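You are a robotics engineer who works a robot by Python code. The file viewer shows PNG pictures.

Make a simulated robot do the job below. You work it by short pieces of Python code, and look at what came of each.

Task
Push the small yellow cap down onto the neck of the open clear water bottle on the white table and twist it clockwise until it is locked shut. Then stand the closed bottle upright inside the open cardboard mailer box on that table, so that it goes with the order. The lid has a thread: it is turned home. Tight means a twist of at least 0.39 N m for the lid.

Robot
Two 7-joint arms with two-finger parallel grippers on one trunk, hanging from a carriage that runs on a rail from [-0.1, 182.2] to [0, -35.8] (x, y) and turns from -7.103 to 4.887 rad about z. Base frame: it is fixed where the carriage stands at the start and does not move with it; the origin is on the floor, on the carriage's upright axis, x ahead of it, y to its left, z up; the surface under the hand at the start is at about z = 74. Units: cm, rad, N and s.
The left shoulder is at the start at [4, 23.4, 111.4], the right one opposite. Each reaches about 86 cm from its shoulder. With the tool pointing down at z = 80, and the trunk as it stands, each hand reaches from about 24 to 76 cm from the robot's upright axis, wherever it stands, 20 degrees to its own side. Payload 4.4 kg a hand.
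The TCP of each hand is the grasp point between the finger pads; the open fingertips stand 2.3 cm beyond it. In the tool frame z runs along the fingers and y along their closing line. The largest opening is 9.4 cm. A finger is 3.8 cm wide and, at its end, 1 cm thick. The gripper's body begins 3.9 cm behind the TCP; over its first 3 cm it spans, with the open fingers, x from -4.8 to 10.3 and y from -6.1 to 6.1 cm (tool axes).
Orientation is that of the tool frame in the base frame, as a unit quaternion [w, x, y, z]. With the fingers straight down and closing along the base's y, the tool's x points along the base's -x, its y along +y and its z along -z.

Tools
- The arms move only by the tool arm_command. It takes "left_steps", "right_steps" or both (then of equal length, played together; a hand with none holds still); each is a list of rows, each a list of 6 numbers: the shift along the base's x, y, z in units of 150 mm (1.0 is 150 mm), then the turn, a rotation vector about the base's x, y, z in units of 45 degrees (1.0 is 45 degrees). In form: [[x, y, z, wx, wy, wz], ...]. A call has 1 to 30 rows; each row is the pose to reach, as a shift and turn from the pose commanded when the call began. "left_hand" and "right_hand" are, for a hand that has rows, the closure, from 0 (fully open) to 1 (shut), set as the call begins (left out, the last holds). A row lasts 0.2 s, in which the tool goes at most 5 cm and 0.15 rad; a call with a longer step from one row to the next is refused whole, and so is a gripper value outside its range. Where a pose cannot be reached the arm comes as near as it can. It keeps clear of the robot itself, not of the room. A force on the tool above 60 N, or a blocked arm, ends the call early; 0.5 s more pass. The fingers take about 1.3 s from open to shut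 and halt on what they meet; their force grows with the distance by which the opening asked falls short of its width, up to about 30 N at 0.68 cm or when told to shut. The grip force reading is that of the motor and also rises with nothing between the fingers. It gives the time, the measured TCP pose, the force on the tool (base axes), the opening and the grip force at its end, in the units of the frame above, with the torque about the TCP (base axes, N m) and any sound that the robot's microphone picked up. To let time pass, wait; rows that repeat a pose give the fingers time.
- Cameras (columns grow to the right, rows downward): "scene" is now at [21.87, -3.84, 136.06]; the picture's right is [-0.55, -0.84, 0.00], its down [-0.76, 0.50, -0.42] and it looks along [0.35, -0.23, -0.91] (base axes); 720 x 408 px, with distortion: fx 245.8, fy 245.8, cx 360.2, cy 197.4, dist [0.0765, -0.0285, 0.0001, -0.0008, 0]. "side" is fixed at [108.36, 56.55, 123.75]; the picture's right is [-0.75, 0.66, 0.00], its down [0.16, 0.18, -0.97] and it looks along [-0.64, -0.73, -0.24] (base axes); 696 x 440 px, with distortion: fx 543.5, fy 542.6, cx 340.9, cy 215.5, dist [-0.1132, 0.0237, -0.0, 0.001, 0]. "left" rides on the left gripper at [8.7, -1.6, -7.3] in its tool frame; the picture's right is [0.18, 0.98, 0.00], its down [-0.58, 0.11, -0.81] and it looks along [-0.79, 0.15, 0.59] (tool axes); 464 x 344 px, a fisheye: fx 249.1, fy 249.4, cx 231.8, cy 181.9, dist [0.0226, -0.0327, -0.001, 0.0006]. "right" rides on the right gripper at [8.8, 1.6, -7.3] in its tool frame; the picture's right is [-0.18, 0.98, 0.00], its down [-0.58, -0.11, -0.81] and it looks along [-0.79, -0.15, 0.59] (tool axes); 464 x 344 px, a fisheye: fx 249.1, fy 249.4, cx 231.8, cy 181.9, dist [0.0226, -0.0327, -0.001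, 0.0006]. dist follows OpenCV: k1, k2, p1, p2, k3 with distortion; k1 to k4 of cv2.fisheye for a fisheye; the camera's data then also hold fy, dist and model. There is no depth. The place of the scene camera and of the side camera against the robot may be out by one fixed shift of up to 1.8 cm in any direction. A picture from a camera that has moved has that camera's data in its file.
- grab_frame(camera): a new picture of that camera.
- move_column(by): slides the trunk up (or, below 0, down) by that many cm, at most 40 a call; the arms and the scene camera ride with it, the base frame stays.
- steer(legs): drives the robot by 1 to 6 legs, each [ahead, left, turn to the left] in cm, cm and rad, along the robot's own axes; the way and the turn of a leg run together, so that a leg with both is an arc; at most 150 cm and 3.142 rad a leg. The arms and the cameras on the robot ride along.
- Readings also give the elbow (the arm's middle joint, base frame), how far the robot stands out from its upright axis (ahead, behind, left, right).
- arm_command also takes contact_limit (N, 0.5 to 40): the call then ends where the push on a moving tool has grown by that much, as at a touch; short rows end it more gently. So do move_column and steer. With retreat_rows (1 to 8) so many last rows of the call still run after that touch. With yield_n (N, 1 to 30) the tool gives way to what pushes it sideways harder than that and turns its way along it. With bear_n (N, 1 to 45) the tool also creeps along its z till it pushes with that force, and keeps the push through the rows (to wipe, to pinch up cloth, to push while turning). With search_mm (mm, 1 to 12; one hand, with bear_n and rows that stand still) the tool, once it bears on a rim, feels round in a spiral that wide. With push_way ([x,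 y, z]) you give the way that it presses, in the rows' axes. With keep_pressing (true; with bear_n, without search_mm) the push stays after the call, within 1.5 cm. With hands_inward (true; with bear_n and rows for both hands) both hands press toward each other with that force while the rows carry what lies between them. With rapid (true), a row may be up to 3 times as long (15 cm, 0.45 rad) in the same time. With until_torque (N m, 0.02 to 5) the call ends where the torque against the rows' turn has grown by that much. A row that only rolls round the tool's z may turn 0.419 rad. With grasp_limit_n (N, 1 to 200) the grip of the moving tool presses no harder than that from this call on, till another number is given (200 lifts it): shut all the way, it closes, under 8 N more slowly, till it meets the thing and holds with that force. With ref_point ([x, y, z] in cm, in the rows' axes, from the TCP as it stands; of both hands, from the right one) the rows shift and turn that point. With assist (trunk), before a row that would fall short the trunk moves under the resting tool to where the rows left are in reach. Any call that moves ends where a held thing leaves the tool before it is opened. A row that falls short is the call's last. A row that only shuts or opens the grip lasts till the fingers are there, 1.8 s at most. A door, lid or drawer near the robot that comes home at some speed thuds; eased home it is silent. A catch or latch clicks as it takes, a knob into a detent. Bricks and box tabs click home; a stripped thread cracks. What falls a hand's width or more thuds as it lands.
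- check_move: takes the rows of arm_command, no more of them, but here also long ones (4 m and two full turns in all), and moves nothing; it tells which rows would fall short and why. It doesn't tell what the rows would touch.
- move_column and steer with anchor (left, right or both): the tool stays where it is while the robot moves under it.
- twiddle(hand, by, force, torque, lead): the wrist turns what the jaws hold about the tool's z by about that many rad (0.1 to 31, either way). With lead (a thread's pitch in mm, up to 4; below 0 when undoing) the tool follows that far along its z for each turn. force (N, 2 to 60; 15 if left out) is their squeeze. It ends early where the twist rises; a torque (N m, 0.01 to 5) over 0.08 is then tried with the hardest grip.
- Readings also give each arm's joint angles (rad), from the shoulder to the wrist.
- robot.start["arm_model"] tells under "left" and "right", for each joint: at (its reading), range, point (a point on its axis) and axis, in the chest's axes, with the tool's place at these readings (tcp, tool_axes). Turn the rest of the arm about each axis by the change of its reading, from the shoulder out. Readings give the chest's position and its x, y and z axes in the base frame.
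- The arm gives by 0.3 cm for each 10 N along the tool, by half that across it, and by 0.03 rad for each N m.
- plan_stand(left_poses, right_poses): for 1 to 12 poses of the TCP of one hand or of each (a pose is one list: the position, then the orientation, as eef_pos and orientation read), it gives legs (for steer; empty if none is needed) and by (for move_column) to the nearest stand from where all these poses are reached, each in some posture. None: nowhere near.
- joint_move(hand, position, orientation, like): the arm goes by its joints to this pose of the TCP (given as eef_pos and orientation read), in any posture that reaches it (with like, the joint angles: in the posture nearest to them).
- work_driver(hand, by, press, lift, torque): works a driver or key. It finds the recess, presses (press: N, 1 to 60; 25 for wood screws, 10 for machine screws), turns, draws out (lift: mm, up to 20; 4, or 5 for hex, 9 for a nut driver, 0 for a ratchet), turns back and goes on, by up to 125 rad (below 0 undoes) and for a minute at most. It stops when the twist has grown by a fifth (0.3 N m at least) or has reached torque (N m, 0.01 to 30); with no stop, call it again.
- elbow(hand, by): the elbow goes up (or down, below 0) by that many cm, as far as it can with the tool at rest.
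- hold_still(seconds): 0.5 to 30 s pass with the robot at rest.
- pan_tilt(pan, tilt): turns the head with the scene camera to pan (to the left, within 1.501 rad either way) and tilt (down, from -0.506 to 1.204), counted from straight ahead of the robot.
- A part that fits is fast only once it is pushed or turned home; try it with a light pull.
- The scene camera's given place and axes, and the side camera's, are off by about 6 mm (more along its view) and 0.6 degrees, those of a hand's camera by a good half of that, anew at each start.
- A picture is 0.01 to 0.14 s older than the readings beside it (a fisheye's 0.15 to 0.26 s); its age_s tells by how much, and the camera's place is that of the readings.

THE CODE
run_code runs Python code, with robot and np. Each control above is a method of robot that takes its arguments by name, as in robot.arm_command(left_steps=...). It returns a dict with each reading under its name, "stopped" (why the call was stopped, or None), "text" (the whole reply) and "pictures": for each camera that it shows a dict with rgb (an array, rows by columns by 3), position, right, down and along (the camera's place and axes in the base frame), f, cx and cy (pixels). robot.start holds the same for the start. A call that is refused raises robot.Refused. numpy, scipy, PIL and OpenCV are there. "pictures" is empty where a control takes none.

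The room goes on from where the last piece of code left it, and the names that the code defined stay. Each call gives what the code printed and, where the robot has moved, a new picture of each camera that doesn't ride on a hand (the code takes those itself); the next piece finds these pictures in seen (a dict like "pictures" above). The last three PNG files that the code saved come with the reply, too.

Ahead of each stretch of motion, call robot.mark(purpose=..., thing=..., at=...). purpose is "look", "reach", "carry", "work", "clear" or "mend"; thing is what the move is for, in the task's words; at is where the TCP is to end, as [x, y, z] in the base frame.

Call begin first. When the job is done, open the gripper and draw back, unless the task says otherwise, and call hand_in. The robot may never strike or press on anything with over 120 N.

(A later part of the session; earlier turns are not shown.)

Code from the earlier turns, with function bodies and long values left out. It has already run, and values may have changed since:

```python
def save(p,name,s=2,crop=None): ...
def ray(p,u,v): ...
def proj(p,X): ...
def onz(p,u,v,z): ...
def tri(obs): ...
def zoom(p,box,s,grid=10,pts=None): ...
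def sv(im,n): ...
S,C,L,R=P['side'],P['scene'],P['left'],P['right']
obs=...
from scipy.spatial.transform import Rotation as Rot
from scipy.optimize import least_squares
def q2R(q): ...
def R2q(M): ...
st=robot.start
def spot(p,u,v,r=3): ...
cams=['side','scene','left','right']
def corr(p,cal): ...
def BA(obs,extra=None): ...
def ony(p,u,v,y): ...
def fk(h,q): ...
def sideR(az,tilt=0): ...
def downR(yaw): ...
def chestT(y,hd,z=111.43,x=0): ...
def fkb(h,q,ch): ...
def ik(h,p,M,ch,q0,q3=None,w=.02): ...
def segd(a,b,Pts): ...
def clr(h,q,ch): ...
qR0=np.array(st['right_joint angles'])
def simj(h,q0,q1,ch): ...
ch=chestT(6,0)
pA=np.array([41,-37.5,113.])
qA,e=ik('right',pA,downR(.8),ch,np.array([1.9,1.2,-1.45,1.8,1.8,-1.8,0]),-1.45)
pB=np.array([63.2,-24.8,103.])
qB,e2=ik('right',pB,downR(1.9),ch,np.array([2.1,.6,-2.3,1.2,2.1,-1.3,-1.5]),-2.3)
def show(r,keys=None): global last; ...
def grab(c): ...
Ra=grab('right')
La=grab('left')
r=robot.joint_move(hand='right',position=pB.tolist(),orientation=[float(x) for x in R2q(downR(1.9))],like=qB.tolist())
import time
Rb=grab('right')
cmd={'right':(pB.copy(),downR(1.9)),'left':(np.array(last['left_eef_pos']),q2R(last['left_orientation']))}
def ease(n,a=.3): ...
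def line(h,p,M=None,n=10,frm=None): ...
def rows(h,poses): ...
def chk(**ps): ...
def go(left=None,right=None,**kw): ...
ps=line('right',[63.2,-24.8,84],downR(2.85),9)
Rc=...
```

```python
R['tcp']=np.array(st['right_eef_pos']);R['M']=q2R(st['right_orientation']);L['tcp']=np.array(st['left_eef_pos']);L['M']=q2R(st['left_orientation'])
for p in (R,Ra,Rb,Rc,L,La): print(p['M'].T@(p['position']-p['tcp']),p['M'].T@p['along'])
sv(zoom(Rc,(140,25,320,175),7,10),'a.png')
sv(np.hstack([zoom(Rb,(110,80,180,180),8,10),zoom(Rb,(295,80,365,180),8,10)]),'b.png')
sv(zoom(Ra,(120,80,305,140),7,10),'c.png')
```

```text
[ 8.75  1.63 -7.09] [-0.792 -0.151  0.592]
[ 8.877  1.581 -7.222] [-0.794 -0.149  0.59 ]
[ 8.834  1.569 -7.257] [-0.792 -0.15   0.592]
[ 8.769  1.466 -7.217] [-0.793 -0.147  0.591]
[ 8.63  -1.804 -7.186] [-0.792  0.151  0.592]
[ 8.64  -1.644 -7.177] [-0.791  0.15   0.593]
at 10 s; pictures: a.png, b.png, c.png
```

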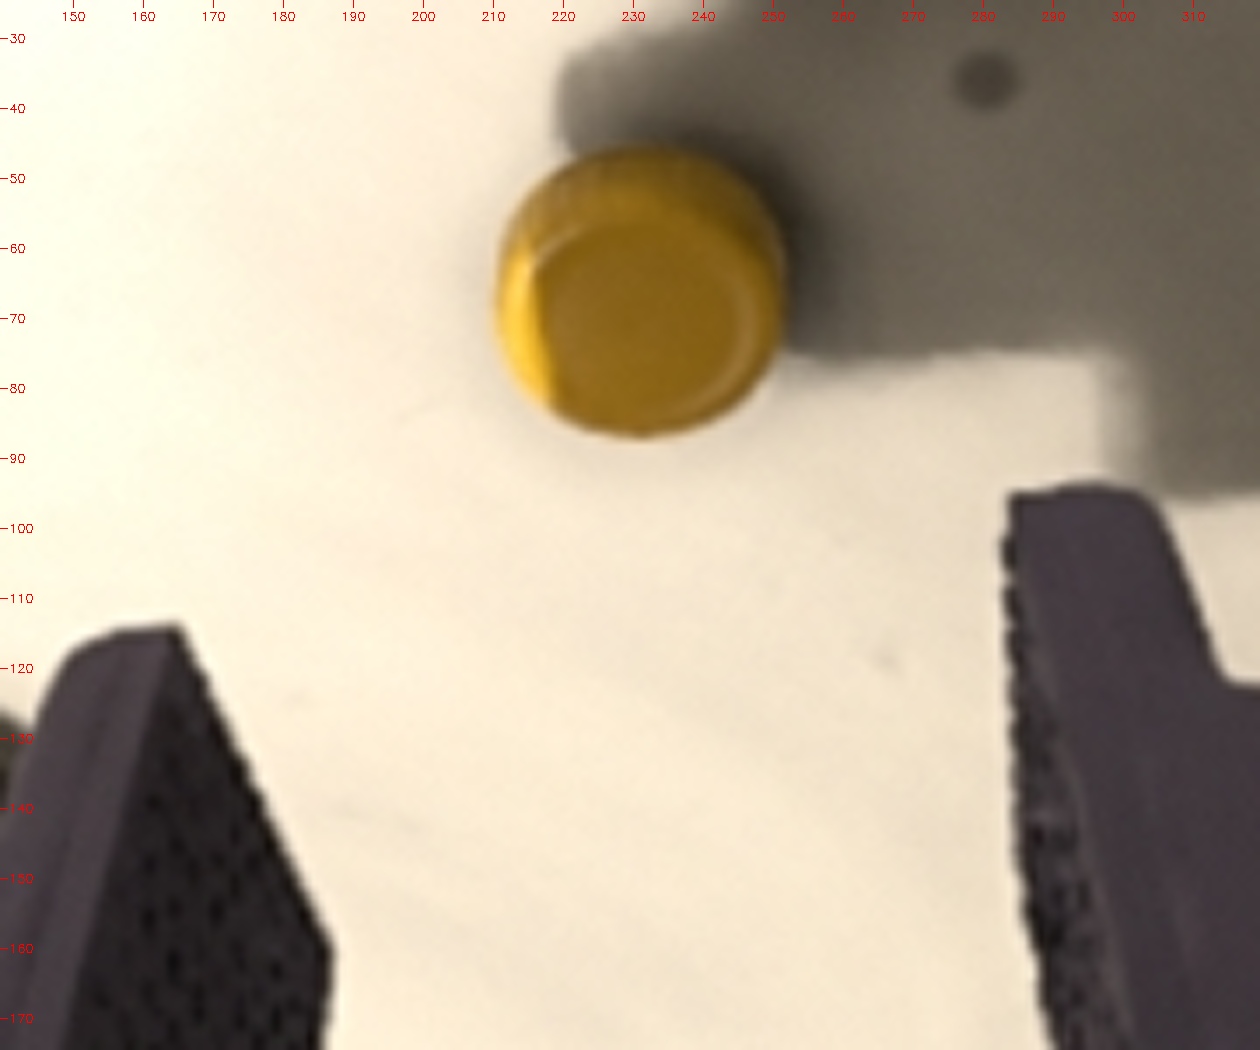

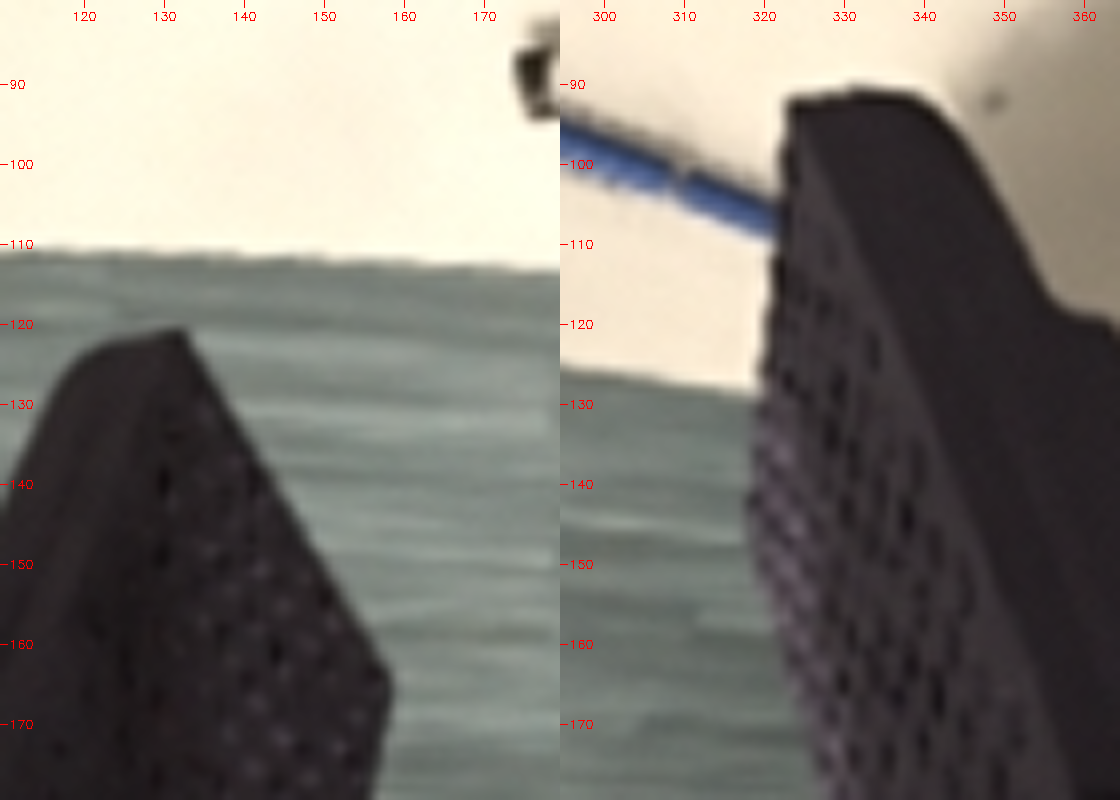

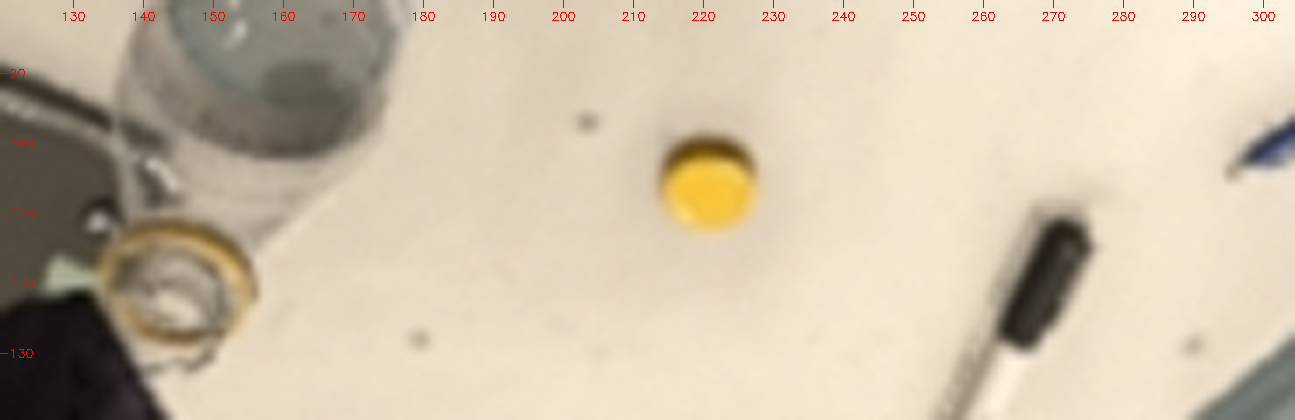

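```python
print(robot.grab_frame(camera='right').keys())
obs['cap']+=[(Ra,220.9,107.3),(Rc,231,71.0)]
obs['ring']+=[(Ra,145,120)]
obs['s1']+=[(Ra,203.5,96.9),(Rc,280.3,36.0)]
obs['s3']+=[(Rc,401.7,10)]
obs['s4']+=[(Ra,179.4,127.9)]
obs['s5']+=[(Ra,290,128.8),(Rb,237.5,107.1),(Rc,111.3,164.4)]
obs['s6']+=[(Rb,348.8,92)]
obs['penb']+=[(Ra,295,104.5),(Rb,279.5,90.7)]
def toolcam(h):
    s=1 if h=='right' else -1
    p=dict(R if h=='right' else L); p['position']=np.array([8.8,1.58,-7.25]) if s>0 else np.array([8.66,-1.63,-7.25])
    Ms=[q['M'].T@np.stack([q['right'],q['down'],q['along']],1) for q in ((R,Ra,Rb,Rc) if s>0 else (L,La))]
    B=Rot.from_matrix(Ms).mean().as_matrix();p['right'],p['down'],p['along']=B.T;return p
TR,TL=toolcam('right'),toolcam('left')
fing=[(TR,1,-4.7,132.4,120.4),(TR,-1,-4.7,158.8,164.3),(TR,1,4.7,322.6,91.7),(TR,-1,4.7,317.8,143.5),(TR,1,-2.8,165.3,113.6),(TR,-1,-2.8,187.4,160),(TR,1,2.8,283.3,94.8),
(TL,1,-4.71,145.3,95),(TL,-1,-4.71,149.6,147),(TL,1,4.71,331.5,123.7),(TL,-1,4.71,305.3,167.5)]
def BA2(obs,usef=True):
    names=list(obs); pics=[]
    for k in names:
        for p,_,_ in obs[k]:
            if not any(p is q for q in pics): pics.append(p)
    idx={id(p):i for i,p in enumerate(pics)};n=len(pics)
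    x0=np.r_[np.zeros(27),73.3,1.8,2.25,np.zeros(6*n),np.concatenate([tri(obs[k])[0] for k in names])]
    def un(x):
        cal={c:x[6*i:6*i+6] for i,c in enumerate(cams)}; cal['shift']=x[24:27];cal['f']=x[28:30]
        return cal,x[27],{k:x[30+6*n+3*i:33+6*n+3*i] for i,k in enumerate(names)},x[30:30+6*n].reshape(n,6)
    def cp(p,cal,N):
        c=dict(cal);c[p['cam']]=cal[p['cam']]+N[idx[id(p)]];return corr(p,c)
    def res(x):
        cal,zt,X,N=un(x); r=[]
        for c in cams:
            s=1 if c in('side','scene') else .55
            r+=list(cal[c][:3]/(np.array([.4,.4,.6])*s))+list(cal[c][3:]/(.007*s))
        r+=list(cal['shift']/.8)+list((N/np.array([.06]*3+[.0015]*3)).ravel())+[(x[28]-1.8)/.15,(x[29]-2.25)/.08]
        Q=[cp(p,cal,N) for p in pics]
        for k in names:
            for p,u,v in obs[k]: r+=list((proj(Q[idx[id(p)]],X[k])[0]-[u,v])/(.3 if k[0]=='s' else .6))
            if k[0]=='s': r.append((X[k][2]-zt)/.02)
        if usef:
            for p,sx,y,u,v in fing: r+=list((proj(corr(p,cal),[sx*x[28],y,x[29]])[0]-[u,v])/.8)
        return np.array(r)
    o=least_squares(res,x0); cov=np.linalg.inv(o.jac.T@o.jac); u=un(o.x)
    return u,un(np.sqrt(np.diag(cov))),o.cost,{id(p):cp(p,u[0],u[3]) for p in pics}
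for usef in(False,True):
    (cal,zt,X,N),sd,cost,PC=BA2(obs,usef)
    print(cost,'table',zt,sd[1],cal['right'],cal['left'],cal['f'])
    for k in ['cap','ring']: print(k,X[k],sd[2][k])
def circ(c,r,n=40):
    a=np.linspace(0,2*np.pi,n,endpoint=False);return np.array(c)+np.stack([r*np.cos(a),r*np.sin(a),0*a],1)
c=X['cap'];p=PC[id(Rc)]
sv(zoom(Rc,(195,30,270,100),12,10,proj(p,np.vstack([circ([c[0],c[1],zt],1.55),circ([c[0],c[1],c[2]-.15],1.55)]))),'a.png')
b=X['ring'];p=PC[id(S)]
sv(zoom(S,(180,215,250,370),8,10,proj(p,np.vstack([circ([c[0],c[1],zt],1.55),circ(c,1.4),circ(b,1.7),circ(b+[0,0,1.4],1.3),circ([b[0],b[1],84],3.3),circ([b[0],b[1],zt+1],3.3)]))),'b.png')
```

```text
dict_keys(['stopped', 'text', 'taken', 'pictures'])
24.418678033162518 table 73.51888861703557 0.21761648258494454 [ 0.205  0.084 -0.072 -0.005 -0.003  0.001] [-0.111 -0.077 -0.032 -0.001 -0.003 -0.001] [1.8  2.25]
cap [ 63.156 -24.8    74.715] [0.09  0.082 0.224]
ring [ 58.836 -40.098  93.493] [0.11  0.09  0.206]
35.93823886436145 table 73.58160333086788 0.12083070837644316 [ 0.212  0.212  0.226 -0.002 -0.     0.   ] [-0.3    0.05  -0.084  0.001  0.001 -0.   ] [1.783 2.267]
cap [ 63.026 -24.727  74.788] [0.069 0.064 0.136]
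ring [ 58.783 -39.965  93.501] [0.097 0.076 0.121]
at 10 s; pictures: a.png, b.png
```

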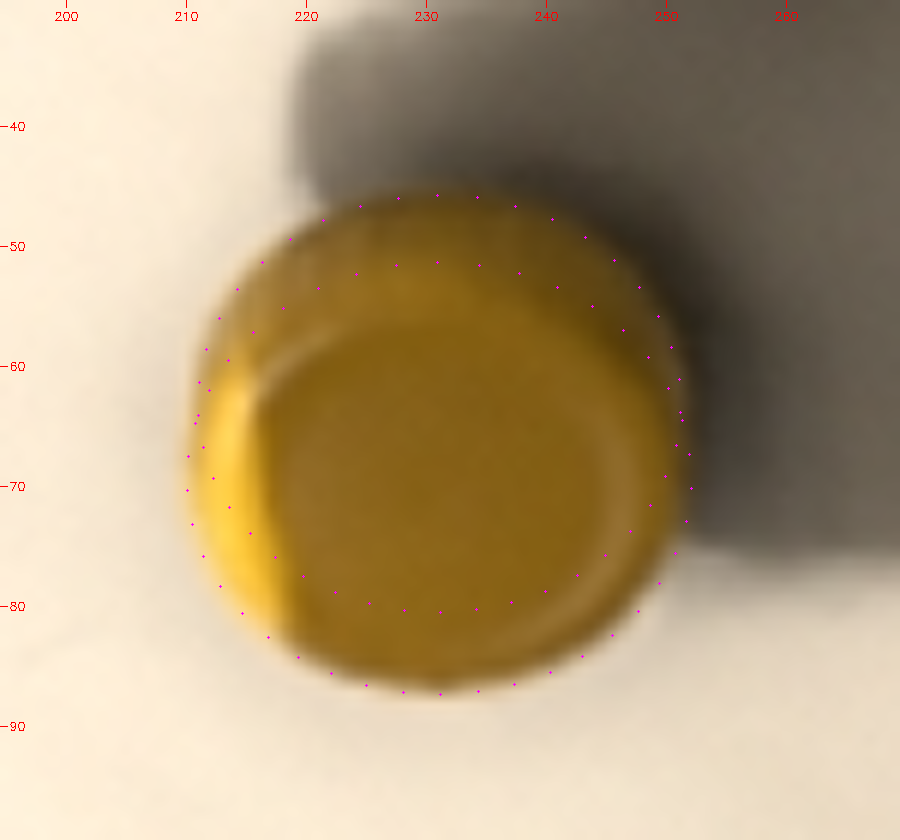

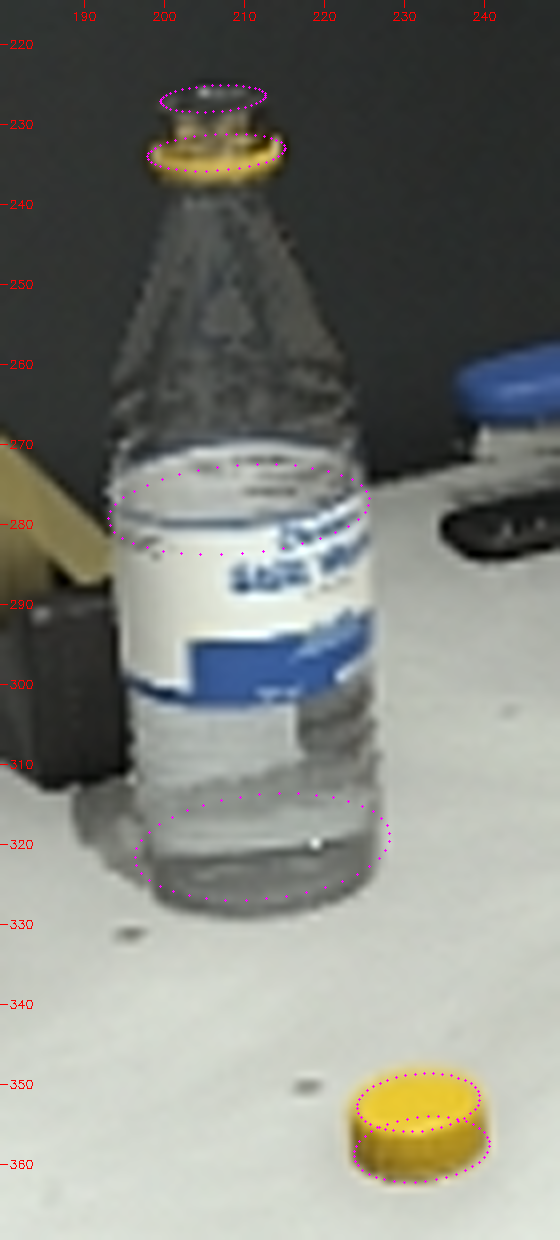

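```python
robot.mark(purpose='reach',thing='small yellow cap',at=[63.05,-24.75,76.1])
ps=line('right',[63.05,-24.75,76.1],None,6)
if chk(right=ps):
    go(right=ps)
    time.sleep(.4);Rd=grab('right');Sd=grab('side')
    TRc=corr(TR,cal)
    pts=np.vstack([circ([0,0,2.52],1.55),circ([0,0,1.45],1.55)])
    sv(zoom(Rd,(140,70,320,200),6,10,proj(TRc,pts)),'a.png')
    sv(zoom(Sd,(180,120,380,380),4,20),'b.png')
```

```text
every row is in reach
clock: 11.8
left_eef_pos: [44.7, 0.76, 109.65]
left_orientation: [0.0, 0.0, 1.0, -0.001]
left_ft_force: [0.4, -0.4, 0.7]
left_ft_torque: [0.0, -0.02, 0.01]
left_finger_gap: 9.43
left_grasp_force: 0.0
left_joint angles: [1.552, 0.096, -1.129, 1.669, 1.595, -2.011, 1.576]
left_elbow: [41.85, 30.16, 112.05]
right_eef_pos: [63.08, -24.88, 76.36]
right_orientation: [0.0, 0.99, -0.144, -0.001]
right_ft_force: [-2.8, 0.1, 6.7]
right_ft_torque: [-0.03, -0.08, -0.01]
right_finger_gap: 5.61
right_grasp_force: 0.1
right_joint angles: [1.527, 0.581, -2.119, 1.133, 1.805, -1.044, -2.356]
right_elbow: [36.71, -36.04, 108.33]
right joints allow a turn about the tool's z of: [5.411, -0.524]
trunk travel left (down, up): [-33.1, 43.9]
robot x, y, heading: [-0.34, 5.85, -0.005]
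stands out: [73.9, 9.4, 30.8, 49.9]
chest position: [0.02, 5.96, 111.29]
chest axes: [[1.0, -0.0001, 0.0], [0.0001, 1.0, -0.0004], [0.0, 0.0004, 1.0]]
head pan, tilt: [-0.579, 1.141]
at 12 s; pictures: scene, side, a.png, b.png
```

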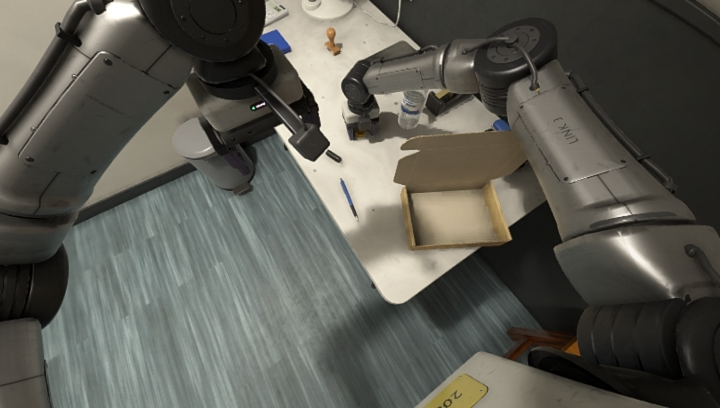

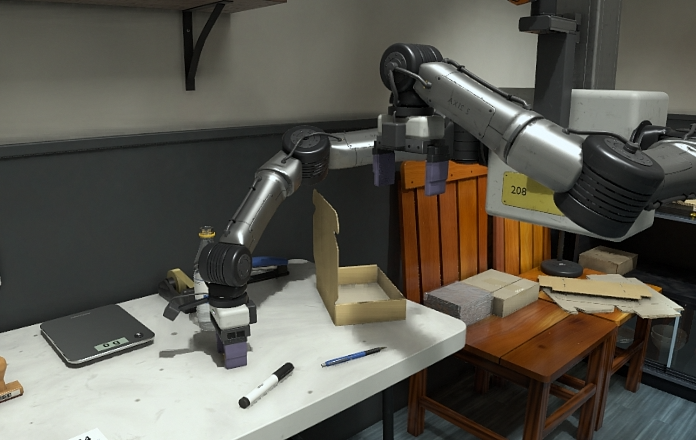

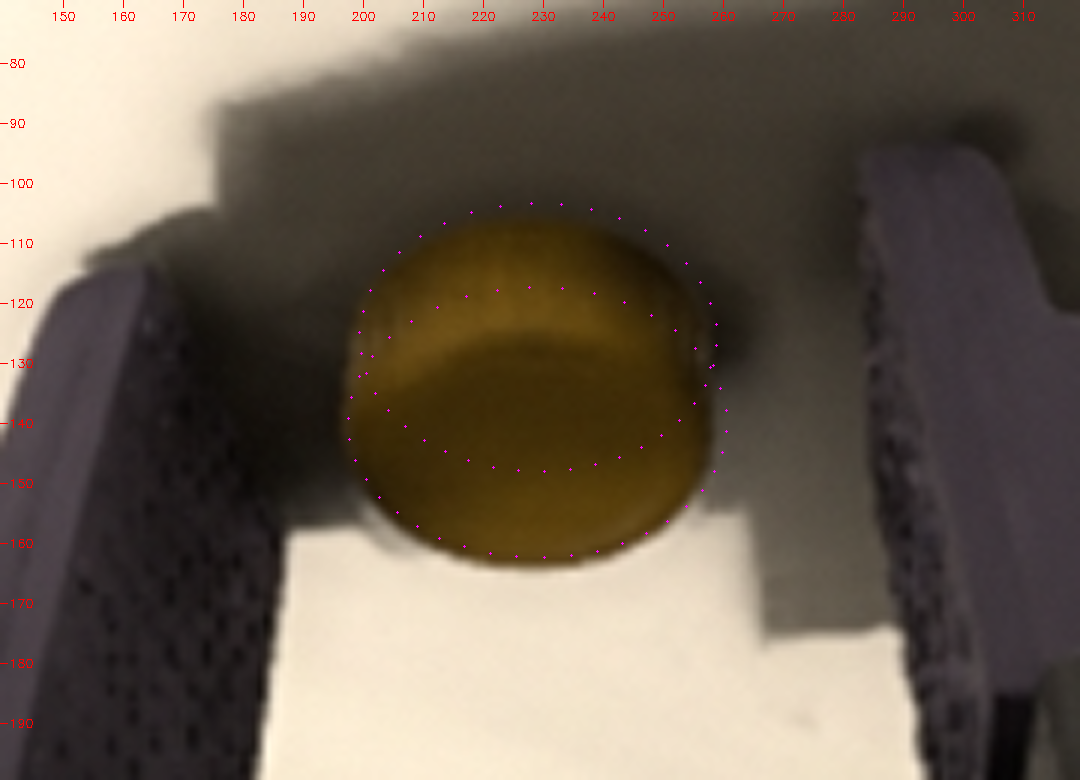

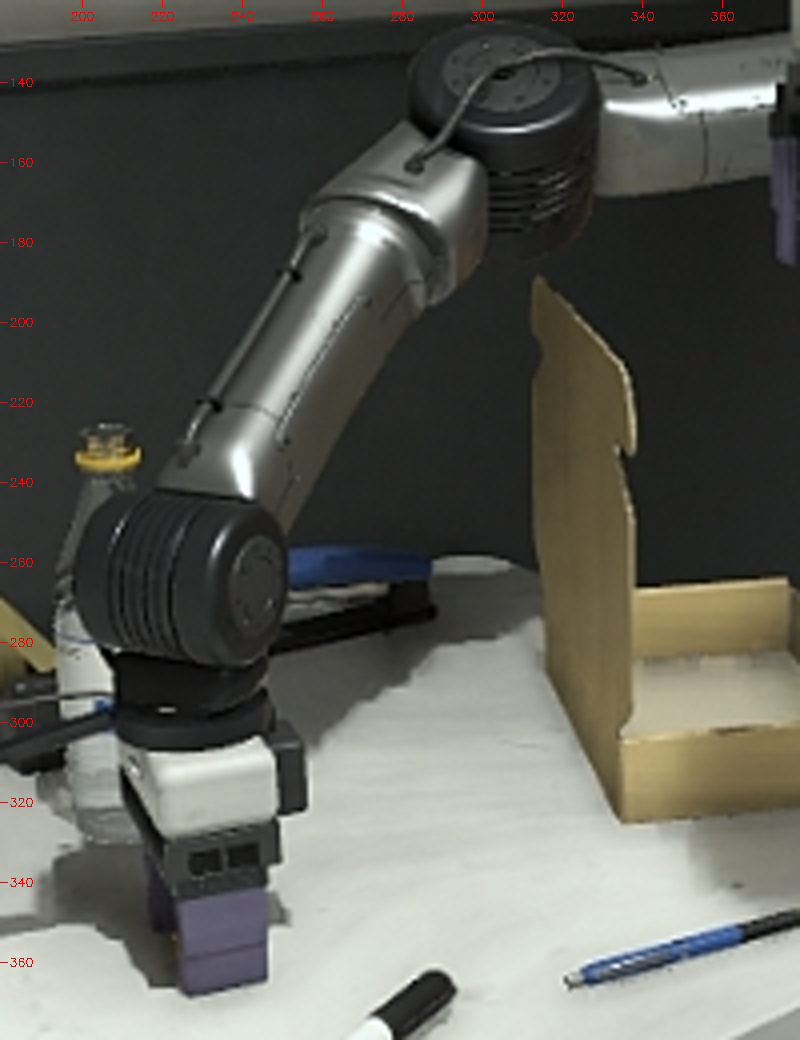

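```python
ps=[(np.array([63.07,-24.77,76.55]),cmd['right'][1])]*4
robot.mark(purpose='reach',thing='small yellow cap',at=[63.07,-24.77,76.55])
go(right=ps,right_hand=1.0)
time.sleep(.4);Re=grab('right')
pts=np.vstack([circ([0,0,2.55],1.53),circ([0,0,1.48],1.53)])
sv(zoom(Re,(160,80,300,190),8,10,proj(TRc,pts)),'a.png')
```

```text
clock: 12.6
left_eef_pos: [44.71, 0.81, 109.65]
left_orientation: [0.0, 0.0, 1.0, -0.001]
left_ft_force: [0.0, 0.4, -0.2]
left_mean force: [0.22, -0.16, -0.15]
left_ft_torque: [-0.04, 0.02, -0.01]
left_finger_gap: 9.43
left_grasp_force: 0.1
left_joint angles: [1.552, 0.096, -1.129, 1.669, 1.595, -2.011, 1.576]
left_elbow: [41.85, 30.16, 112.05]
right_eef_pos: [63.05, -24.9, 76.46]
right_orientation: [0.0, 0.99, -0.144, 0.0]
right_ft_force: [-0.4, 0.2, 0.3]
right_mean force: [-0.16, 0.02, 0.26]
right_ft_torque: [-0.01, 0.04, -0.01]
right_finger_gap: 3.07
right_grasp_force: 30.3
right_joint angles: [1.531, 0.583, -2.115, 1.133, 1.801, -1.047, -2.356]
right_elbow: [36.69, -36.01, 108.31]
right joints allow a turn about the tool's z of: [5.411, -0.524]
trunk travel left (down, up): [-33.1, 43.9]
robot x, y, heading: [-0.34, 5.85, -0.005]
stands out: [73.9, 9.4, 30.8, 49.9]
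chest position: [0.02, 6.0, 111.27]
chest axes: [[1.0, 0.0, 0.0], [0.0, 1.0, 0.0], [0.0, 0.0, 1.0]]
head pan, tilt: [-0.579, 1.141]
at 13 s; pictures: scene, side, a.png
```

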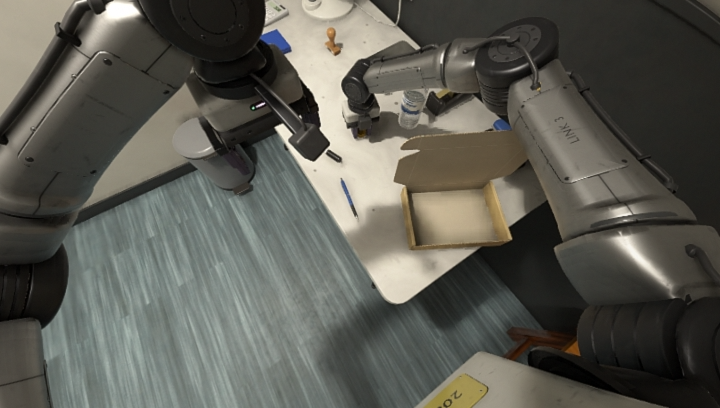

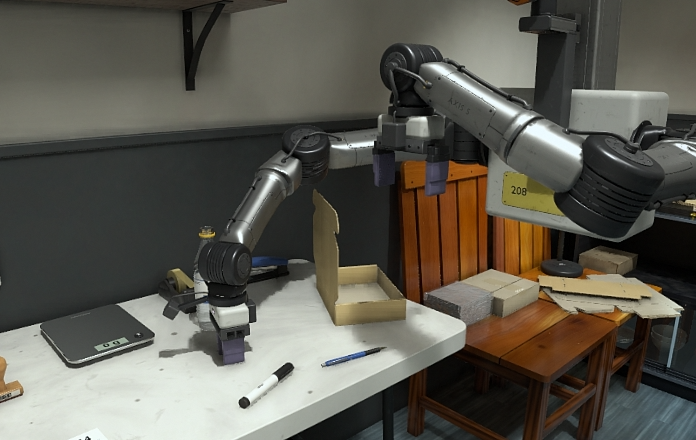

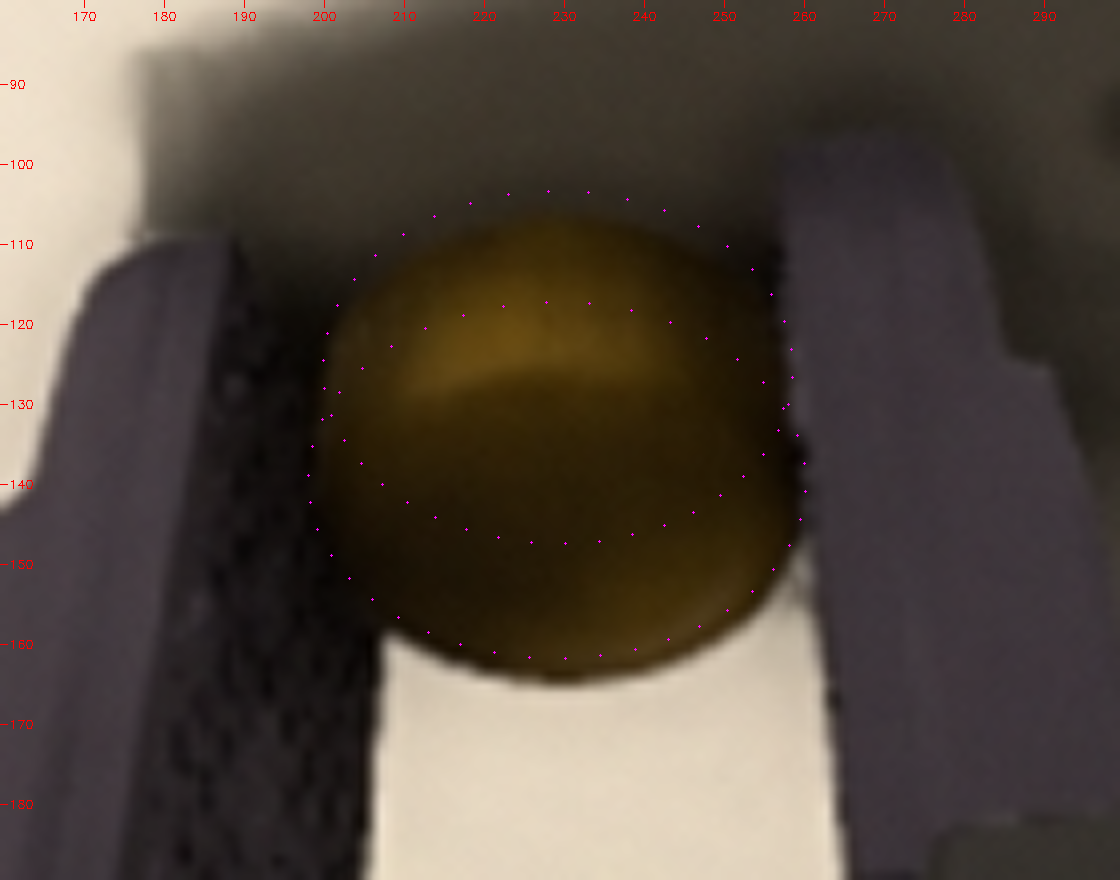

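```python
from scipy.interpolate import BSpline
def curve(h,ctrl,M=None,n=12,a=.3):
    p0,M0=cmd[h];M=M0 if M is None else M;w=Rot.from_matrix(M@M0.T).as_rotvec()
    c=np.vstack([p0]+[np.array(x,float) for x in ctrl]);k=2
    t=np.r_[[0]*k,np.linspace(0,1,len(c)-k+1),[1]*k];Q=BSpline(t,c,k)(np.linspace(0,1,400))
    d=np.r_[0,np.cumsum(np.linalg.norm(np.diff(Q,axis=0),axis=1))];d/=d[-1]
    return [(np.array([np.interp(s,d,Q[:,i]) for i in range(3)]),Rot.from_rotvec(w*s).as_matrix()@M0) for s in ease(n,a)]
def steps(h,ps):
    A=[cmd[h]]+ps
    return max(np.linalg.norm(a[0]-b[0]) for a,b in zip(A,A[1:])),max(Rot.from_matrix(a[1]@b[1].T).magnitude() for a,b in zip(A,A[1:]))
def track(h,ps,q,ch,every=2):
    for i,(p,M) in enumerate(ps):
        q,e=ik(h,p,M,ch,q,None,.05)
        if i%every==every-1 or i==len(ps)-1: print(p.round(1),q.round(2),round(e,2),'elb',fkb(h,q,ch)[2][3].round(),np.array(clr(h,q,ch)))
    return q
ch=chestT(6,0);ch2=chestT(-15,-.3)
MG=sideR(np.radians(-90),np.radians(10)); pG=np.array([58.8,-39.45,83.2])
pPre=pG-12*MG[:,2]
pPre0=ch[0]+ch2[1].T@(pPre-ch2[0]);MPre0=ch2[1].T@MG
cmd['left']=(np.array([44.62,.8,109.68]),cmd['left'][1])
psL=curve('left',[[52,10,104],pPre0],MPre0,18,.18)
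psR=curve('right',[[63.07,-24.77,92],[63,-25,103],[58.8,-40,102]],downR(3.1),18,.25)
print(steps('left',psL),steps('right',psR))
qL=track('left',psL,np.array(last['left_joint angles']),ch)
print();qR=track('right',psR,np.array(last['right_joint angles']),ch)
print();qL2=track('left',line('left',pG,MG,4,(pPre,MG)),qL,ch2)
keep=cmd['left'];cmd['left']=(pG,MG)
pc=curve('left',[[58.8,-32,88],[54,-10,90],[36,-10,90],[27,-29,90]],sideR(np.radians(-105),np.radians(10)),20);print();track('left',pc,qL2,ch2)
cmd['left']=keep
chk(left=psL,right=psR)
```

```text
(np.float64(2.0141491714565953), 0.14010162786970115) (np.float64(2.6242802589677323), 0.01694277108433738)
[ 45.7   2.1 108.8] [ 1.51  0.15 -1.1   1.67  1.61 -1.96  1.62] 0.0 elb [ 41.  32. 110.] [52.6 45.5 35.3 24. ]
[ 47.8   4.4 106.6] [ 1.4   0.24 -1.03  1.67  1.63 -1.85  1.7 ] 0.0 elb [ 41.  36. 107.] [55.  48.4 37.5 25.7]
[ 50.    6.4 103.9] [ 1.28  0.32 -0.96  1.66  1.64 -1.72  1.78] 0.0 elb [ 39.  39. 103.] [57.  51.2 39.8 27.3]
[ 52.1   8.  100.8] [ 1.15  0.38 -0.89  1.64  1.65 -1.58  1.84] 0.0 elb [37. 41. 99.] [58.5 53.6 42.  29. ]
[54.   9.2 97.5] [ 1.02  0.42 -0.82  1.62  1.66 -1.42  1.9 ] 0.0 elb [35. 43. 95.] [59.5 55.6 44.  30.7]
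[55.9 10.1 94.1] [ 0.89  0.43 -0.75  1.59  1.67 -1.26  1.95] 0.0 elb [33. 43. 91.] [60.2 56.9 45.7 32.3]
[57.6 10.8 90.5] [ 0.76  0.42 -0.68  1.54  1.69 -1.09  2.  ] 0.0 elb [30. 43. 88.] [60.5 57.4 47.1 33.7]
[59.2 11.2 87. ] [ 0.64  0.38 -0.62  1.49  1.71 -0.93  2.03] 0.0 elb [27. 42. 85.] [60.5 56.9 47.6 34.8]
[59.9 11.3 85.3] [ 0.59  0.36 -0.58  1.46  1.72 -0.85  2.04] 0.0 elb [26. 41. 83.] [60.4 56.4 47.5 35.3]

[ 63.1 -24.8  78.5] [ 1.57  0.6  -2.12  1.17  1.8  -1.07 -2.35] 0.0 elb [ 36. -36. 110.] [11.9 11.9 13.4 22. ]
[ 63.1 -24.8  82.8] [ 1.64  0.63 -2.11  1.23  1.81 -1.13 -2.36] 0.0 elb [ 36. -37. 112.] [14.1 14.3 15.3 22. ]
[ 63.1 -24.8  88. ] [ 1.73  0.65 -2.09  1.28  1.83 -1.21 -2.38] 0.0 elb [ 35. -38. 115.] [16.6 17.  17.9 22. ]
[ 63.1 -24.8  93.3] [ 1.82  0.67 -2.07  1.3   1.86 -1.3  -2.42] 0.0 elb [ 34. -39. 117.] [18.8 19.6 20.5 22. ]
[ 63.  -25.1  98.5] [ 1.89  0.68 -2.05  1.3   1.89 -1.38 -2.46] 0.0 elb [ 34. -39. 120.] [20.7 22.  23.3 22. ]
[ 61.9 -29.  101.5] [ 1.95  0.75 -2.05  1.31  1.89 -1.44 -2.55] 0.0 elb [ 32. -41. 121.] [21.7 22.9 24.6 22.7]
[ 60.5 -34.  102.1] [ 1.97  0.85 -2.06  1.32  1.87 -1.47 -2.67] 0.0 elb [ 29. -44. 121.] [21.7 22.7 24.6 24. ]
[ 59.3 -38.1 102.1] [ 1.99  0.91 -2.07  1.31  1.85 -1.49 -2.77] 0.0 elb [ 28. -45. 120.] [21.5 22.2 24.1 24.9]
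[ 58.8 -40.  102. ] [ 1.99  0.94 -2.07  1.3   1.85 -1.49 -2.82] 0.0 elb [ 27. -46. 120.] [21.3 21.9 23.9 25.3]

[ 58.8 -33.5  84.2] [ 0.65  0.23 -0.63  1.34  1.67 -0.81  2.02] 0.0 elb [36.  6. 84.] [25.2 17.8 13.7 17. ]
[ 58.8 -39.4  83.2] [ 0.71  0.1  -0.66  1.17  1.66 -0.78  1.95] 0.0 elb [36.  0. 85.] [20.  12.4  9.9 17.6]

[ 58.7 -37.2  84.5] [ 0.69  0.16 -0.66  1.25  1.66 -0.8   2.  ] 0.0 elb [37.  2. 84.] [22.  14.6 11.6 17.3]
[ 58.3 -32.3  86.7] [ 0.66  0.27 -0.63  1.41  1.68 -0.85  2.07] 0.0 elb [37.  7. 84.] [26.5 19.2 14.7 17. ]
[ 57.2 -24.8  88.5] [ 0.59  0.43 -0.56  1.58  1.76 -0.92  2.11] 0.0 elb [35. 13. 84.] [32.9 26.  19.  15.7]
[ 55.1 -16.9  89.4] [ 0.48  0.59 -0.46  1.73  1.88 -0.99  2.08] 0.0 elb [33. 20. 84.] [37.8 33.  23.3 13.5]
[ 49.7 -11.   89.9] [ 0.29  0.74 -0.34  1.93  1.97 -1.    2.06] 0.0 elb [28. 26. 85.] [40.9 39.5 25.9 11.3]
[ 41.7 -10.6  90. ] [ 0.11  0.81 -0.31  2.17  1.93 -0.9   2.11] 0.0 elb [24. 30. 85.] [41.9 42.5 24.3  8.4]
[ 35.2 -15.6  90. ] [ 0.11  0.74 -0.46  2.32  1.68 -0.82  2.3 ] 0.0 elb [24. 28. 83.] [41.7 39.7 19.4  7.4]
[ 30.7 -22.   90. ] [ 0.16  0.56 -0.62  2.36  1.37 -0.85  2.5 ] 0.0 elb [24. 21. 80.] [40.5 33.9 14.6  8.3]
[ 28.1 -26.7  90. ] [ 0.19  0.42 -0.72  2.34  1.19 -0.89  2.59] 0.0 elb [23. 16. 77.] [39.1 29.6 12.5  8.3]
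[ 27. -29.  90.] [ 0.21  0.35 -0.76  2.32  1.12 -0.91  2.62] 0.0 elb [23. 14. 77.] [37.7 27.6 12.   8.2]
every row is in reach
at 13 s; pictures: scene, side
```

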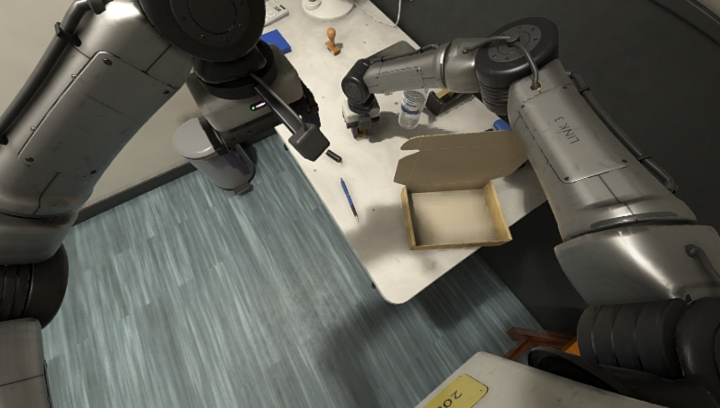

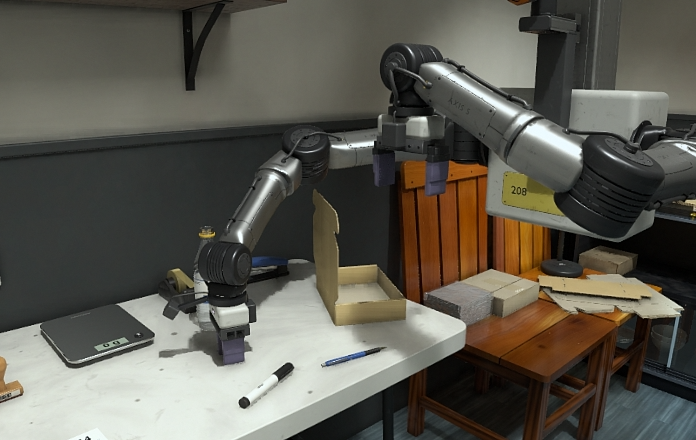

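```python
robot.mark(purpose='carry',thing='small yellow cap',at=[58.8,-40,102])
go(left=psL,right=psR)
time.sleep(.4);Rf=grab('right');Lf=grab('left')
sv(zoom(Rf,(140,30,320,190),6,10,proj(TRc,pts)),'a.png');save(Lf,'b.png')
```

```text
clock: 16.7
left_eef_pos: [59.87, 11.31, 85.3]
left_orientation: [0.384, 0.616, -0.454, 0.518]
left_ft_force: [-1.3, -0.2, -0.3]
left_ft_torque: [-0.01, 0.02, 0.0]
left_finger_gap: 9.43
left_grasp_force: 0.1
left_joint angles: [0.691, 0.466, -0.801, 1.468, 1.923, -0.696, 1.988]
left_elbow: [27.82, 44.42, 86.33]
right_eef_pos: [58.81, -39.96, 101.99]
right_orientation: [0.0, 1.0, -0.021, -0.001]
right_ft_force: [-0.2, 0.4, 0.1]
right_ft_torque: [-0.01, 0.0, 0.0]
right_finger_gap: 3.07
right_grasp_force: 30.1
right_joint angles: [1.981, 0.948, -2.051, 1.297, 1.838, -1.503, -2.817]
right_elbow: [26.48, -46.31, 119.58]
left joints allow a turn about the tool's z of: [5.061, -1.571]
right joints allow a turn about the tool's z of: [5.934, -0.175]
trunk travel left (down, up): [-33.1, 43.9]
robot x, y, heading: [-0.34, 5.85, -0.005]
stands out: [70.3, 9.4, 46.7, 59.8]
chest position: [0.01, 5.99, 111.31]
chest axes: [[1.0, 0.0, -0.0001], [0.0, 1.0, -0.0001], [0.0001, 0.0001, 1.0]]
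head pan, tilt: [-0.579, 1.141]
at 17 s; pictures: scene, side, a.png, b.png
```

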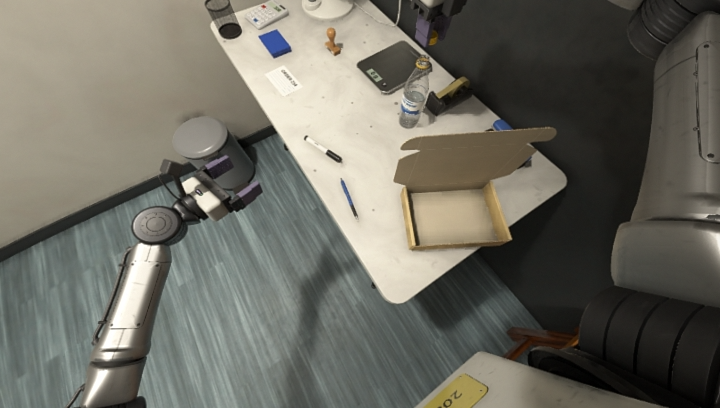

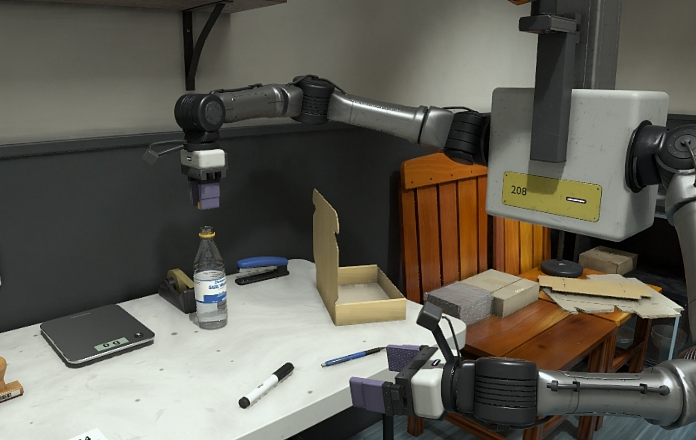

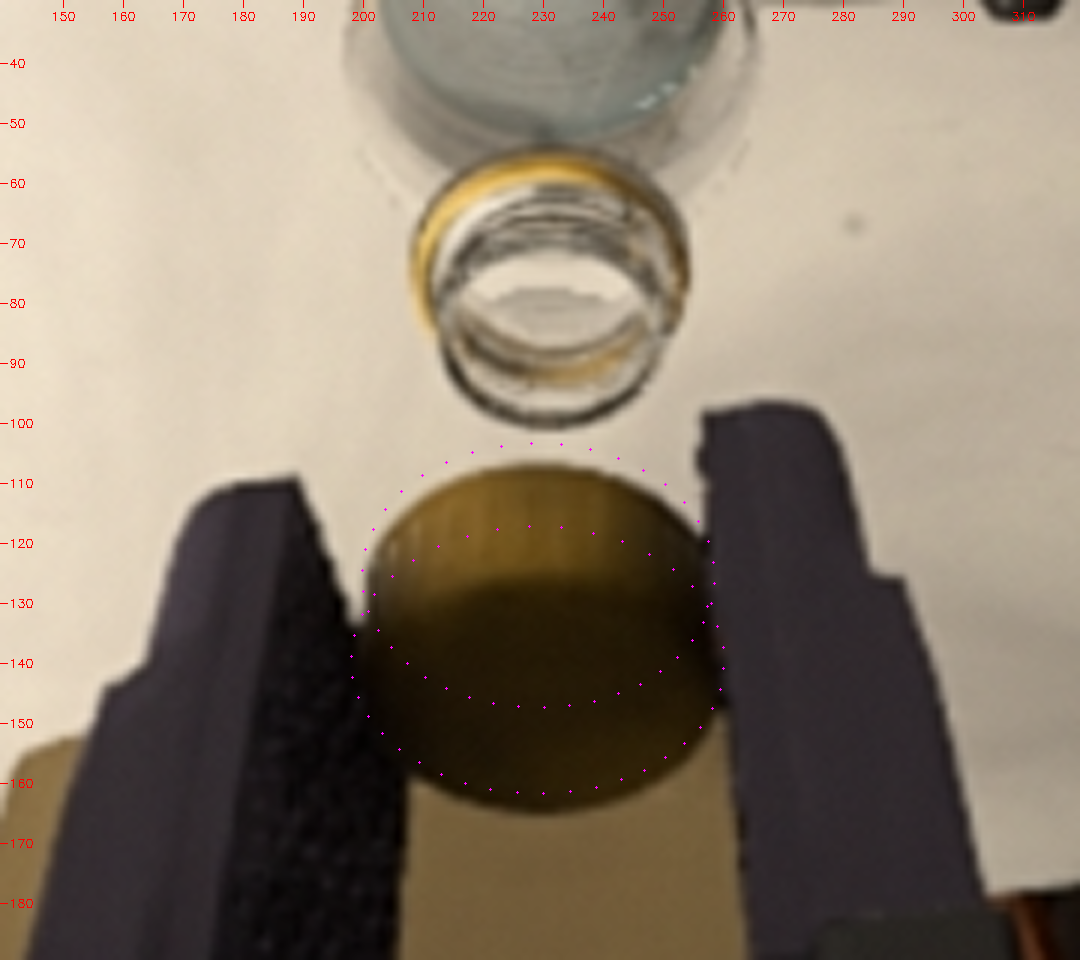

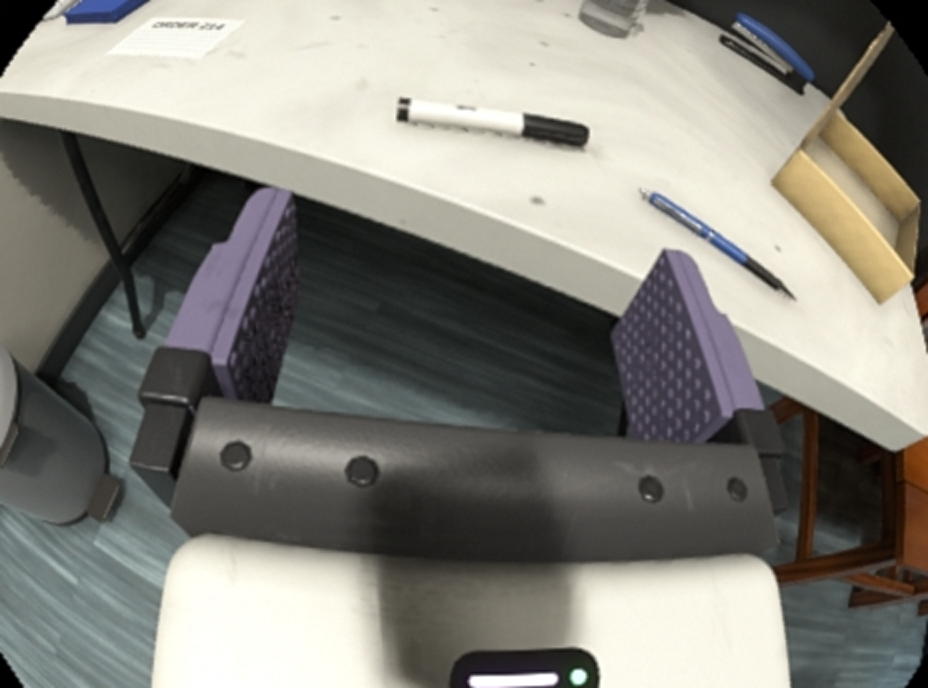

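```python
robot.mark(purpose='reach',thing='clear water bottle',at=pG.tolist())
r=robot.steer(legs=[[3.15,-20.85,-0.3]],anchor='right');show(r)
time.sleep(.4);Rg=grab('right');Lg=grab('left');Cg=grab('scene')
sv(zoom(Rg,(140,30,320,190),6,10),'a.png');sv(zoom(Lg,(0,0,464,240),3,20),'b.png')
```

```text
clock: 21.7
left_eef_pos: [58.8, -27.3, 85.31]
left_orientation: [0.455, 0.542, -0.54, 0.455]
left_ft_force: [-0.3, -0.7, 0.1]
left_ft_torque: [-0.01, 0.03, 0.01]
left_finger_gap: 9.43
left_grasp_force: 0.0
left_joint angles: [0.691, 0.466, -0.801, 1.466, 1.923, -0.698, 1.984]
left_elbow: [37.77, 13.5, 86.4]
right_eef_pos: [58.9, -39.66, 101.96]
right_orientation: [0.001, 1.0, -0.02, -0.001]
right_ft_force: [-0.7, -0.1, 0.1]
right_ft_torque: [0.02, -0.01, 0.02]
right_finger_gap: 3.07
right_grasp_force: 30.0
right_joint angles: [1.874, 0.218, -1.937, 1.147, 1.965, -1.435, -2.553]
right_elbow: [30.14, -54.28, 121.59]
trunk travel left (down, up): [-33.1, 43.9]
robot x, y, heading: [0.03, -14.95, -0.296]
stands out: [75.0, 9.4, 46.7, 36.9]
chest position: [0.03, -15.03, 111.38]
chest axes: [[0.9566, -0.2915, -0.0003], [0.2915, 0.9566, 0.0001], [0.0003, -0.0001, 1.0]]
head pan, tilt: [-0.579, 1.141]
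at 22 s; pictures: scene, side, a.png, b.png
```

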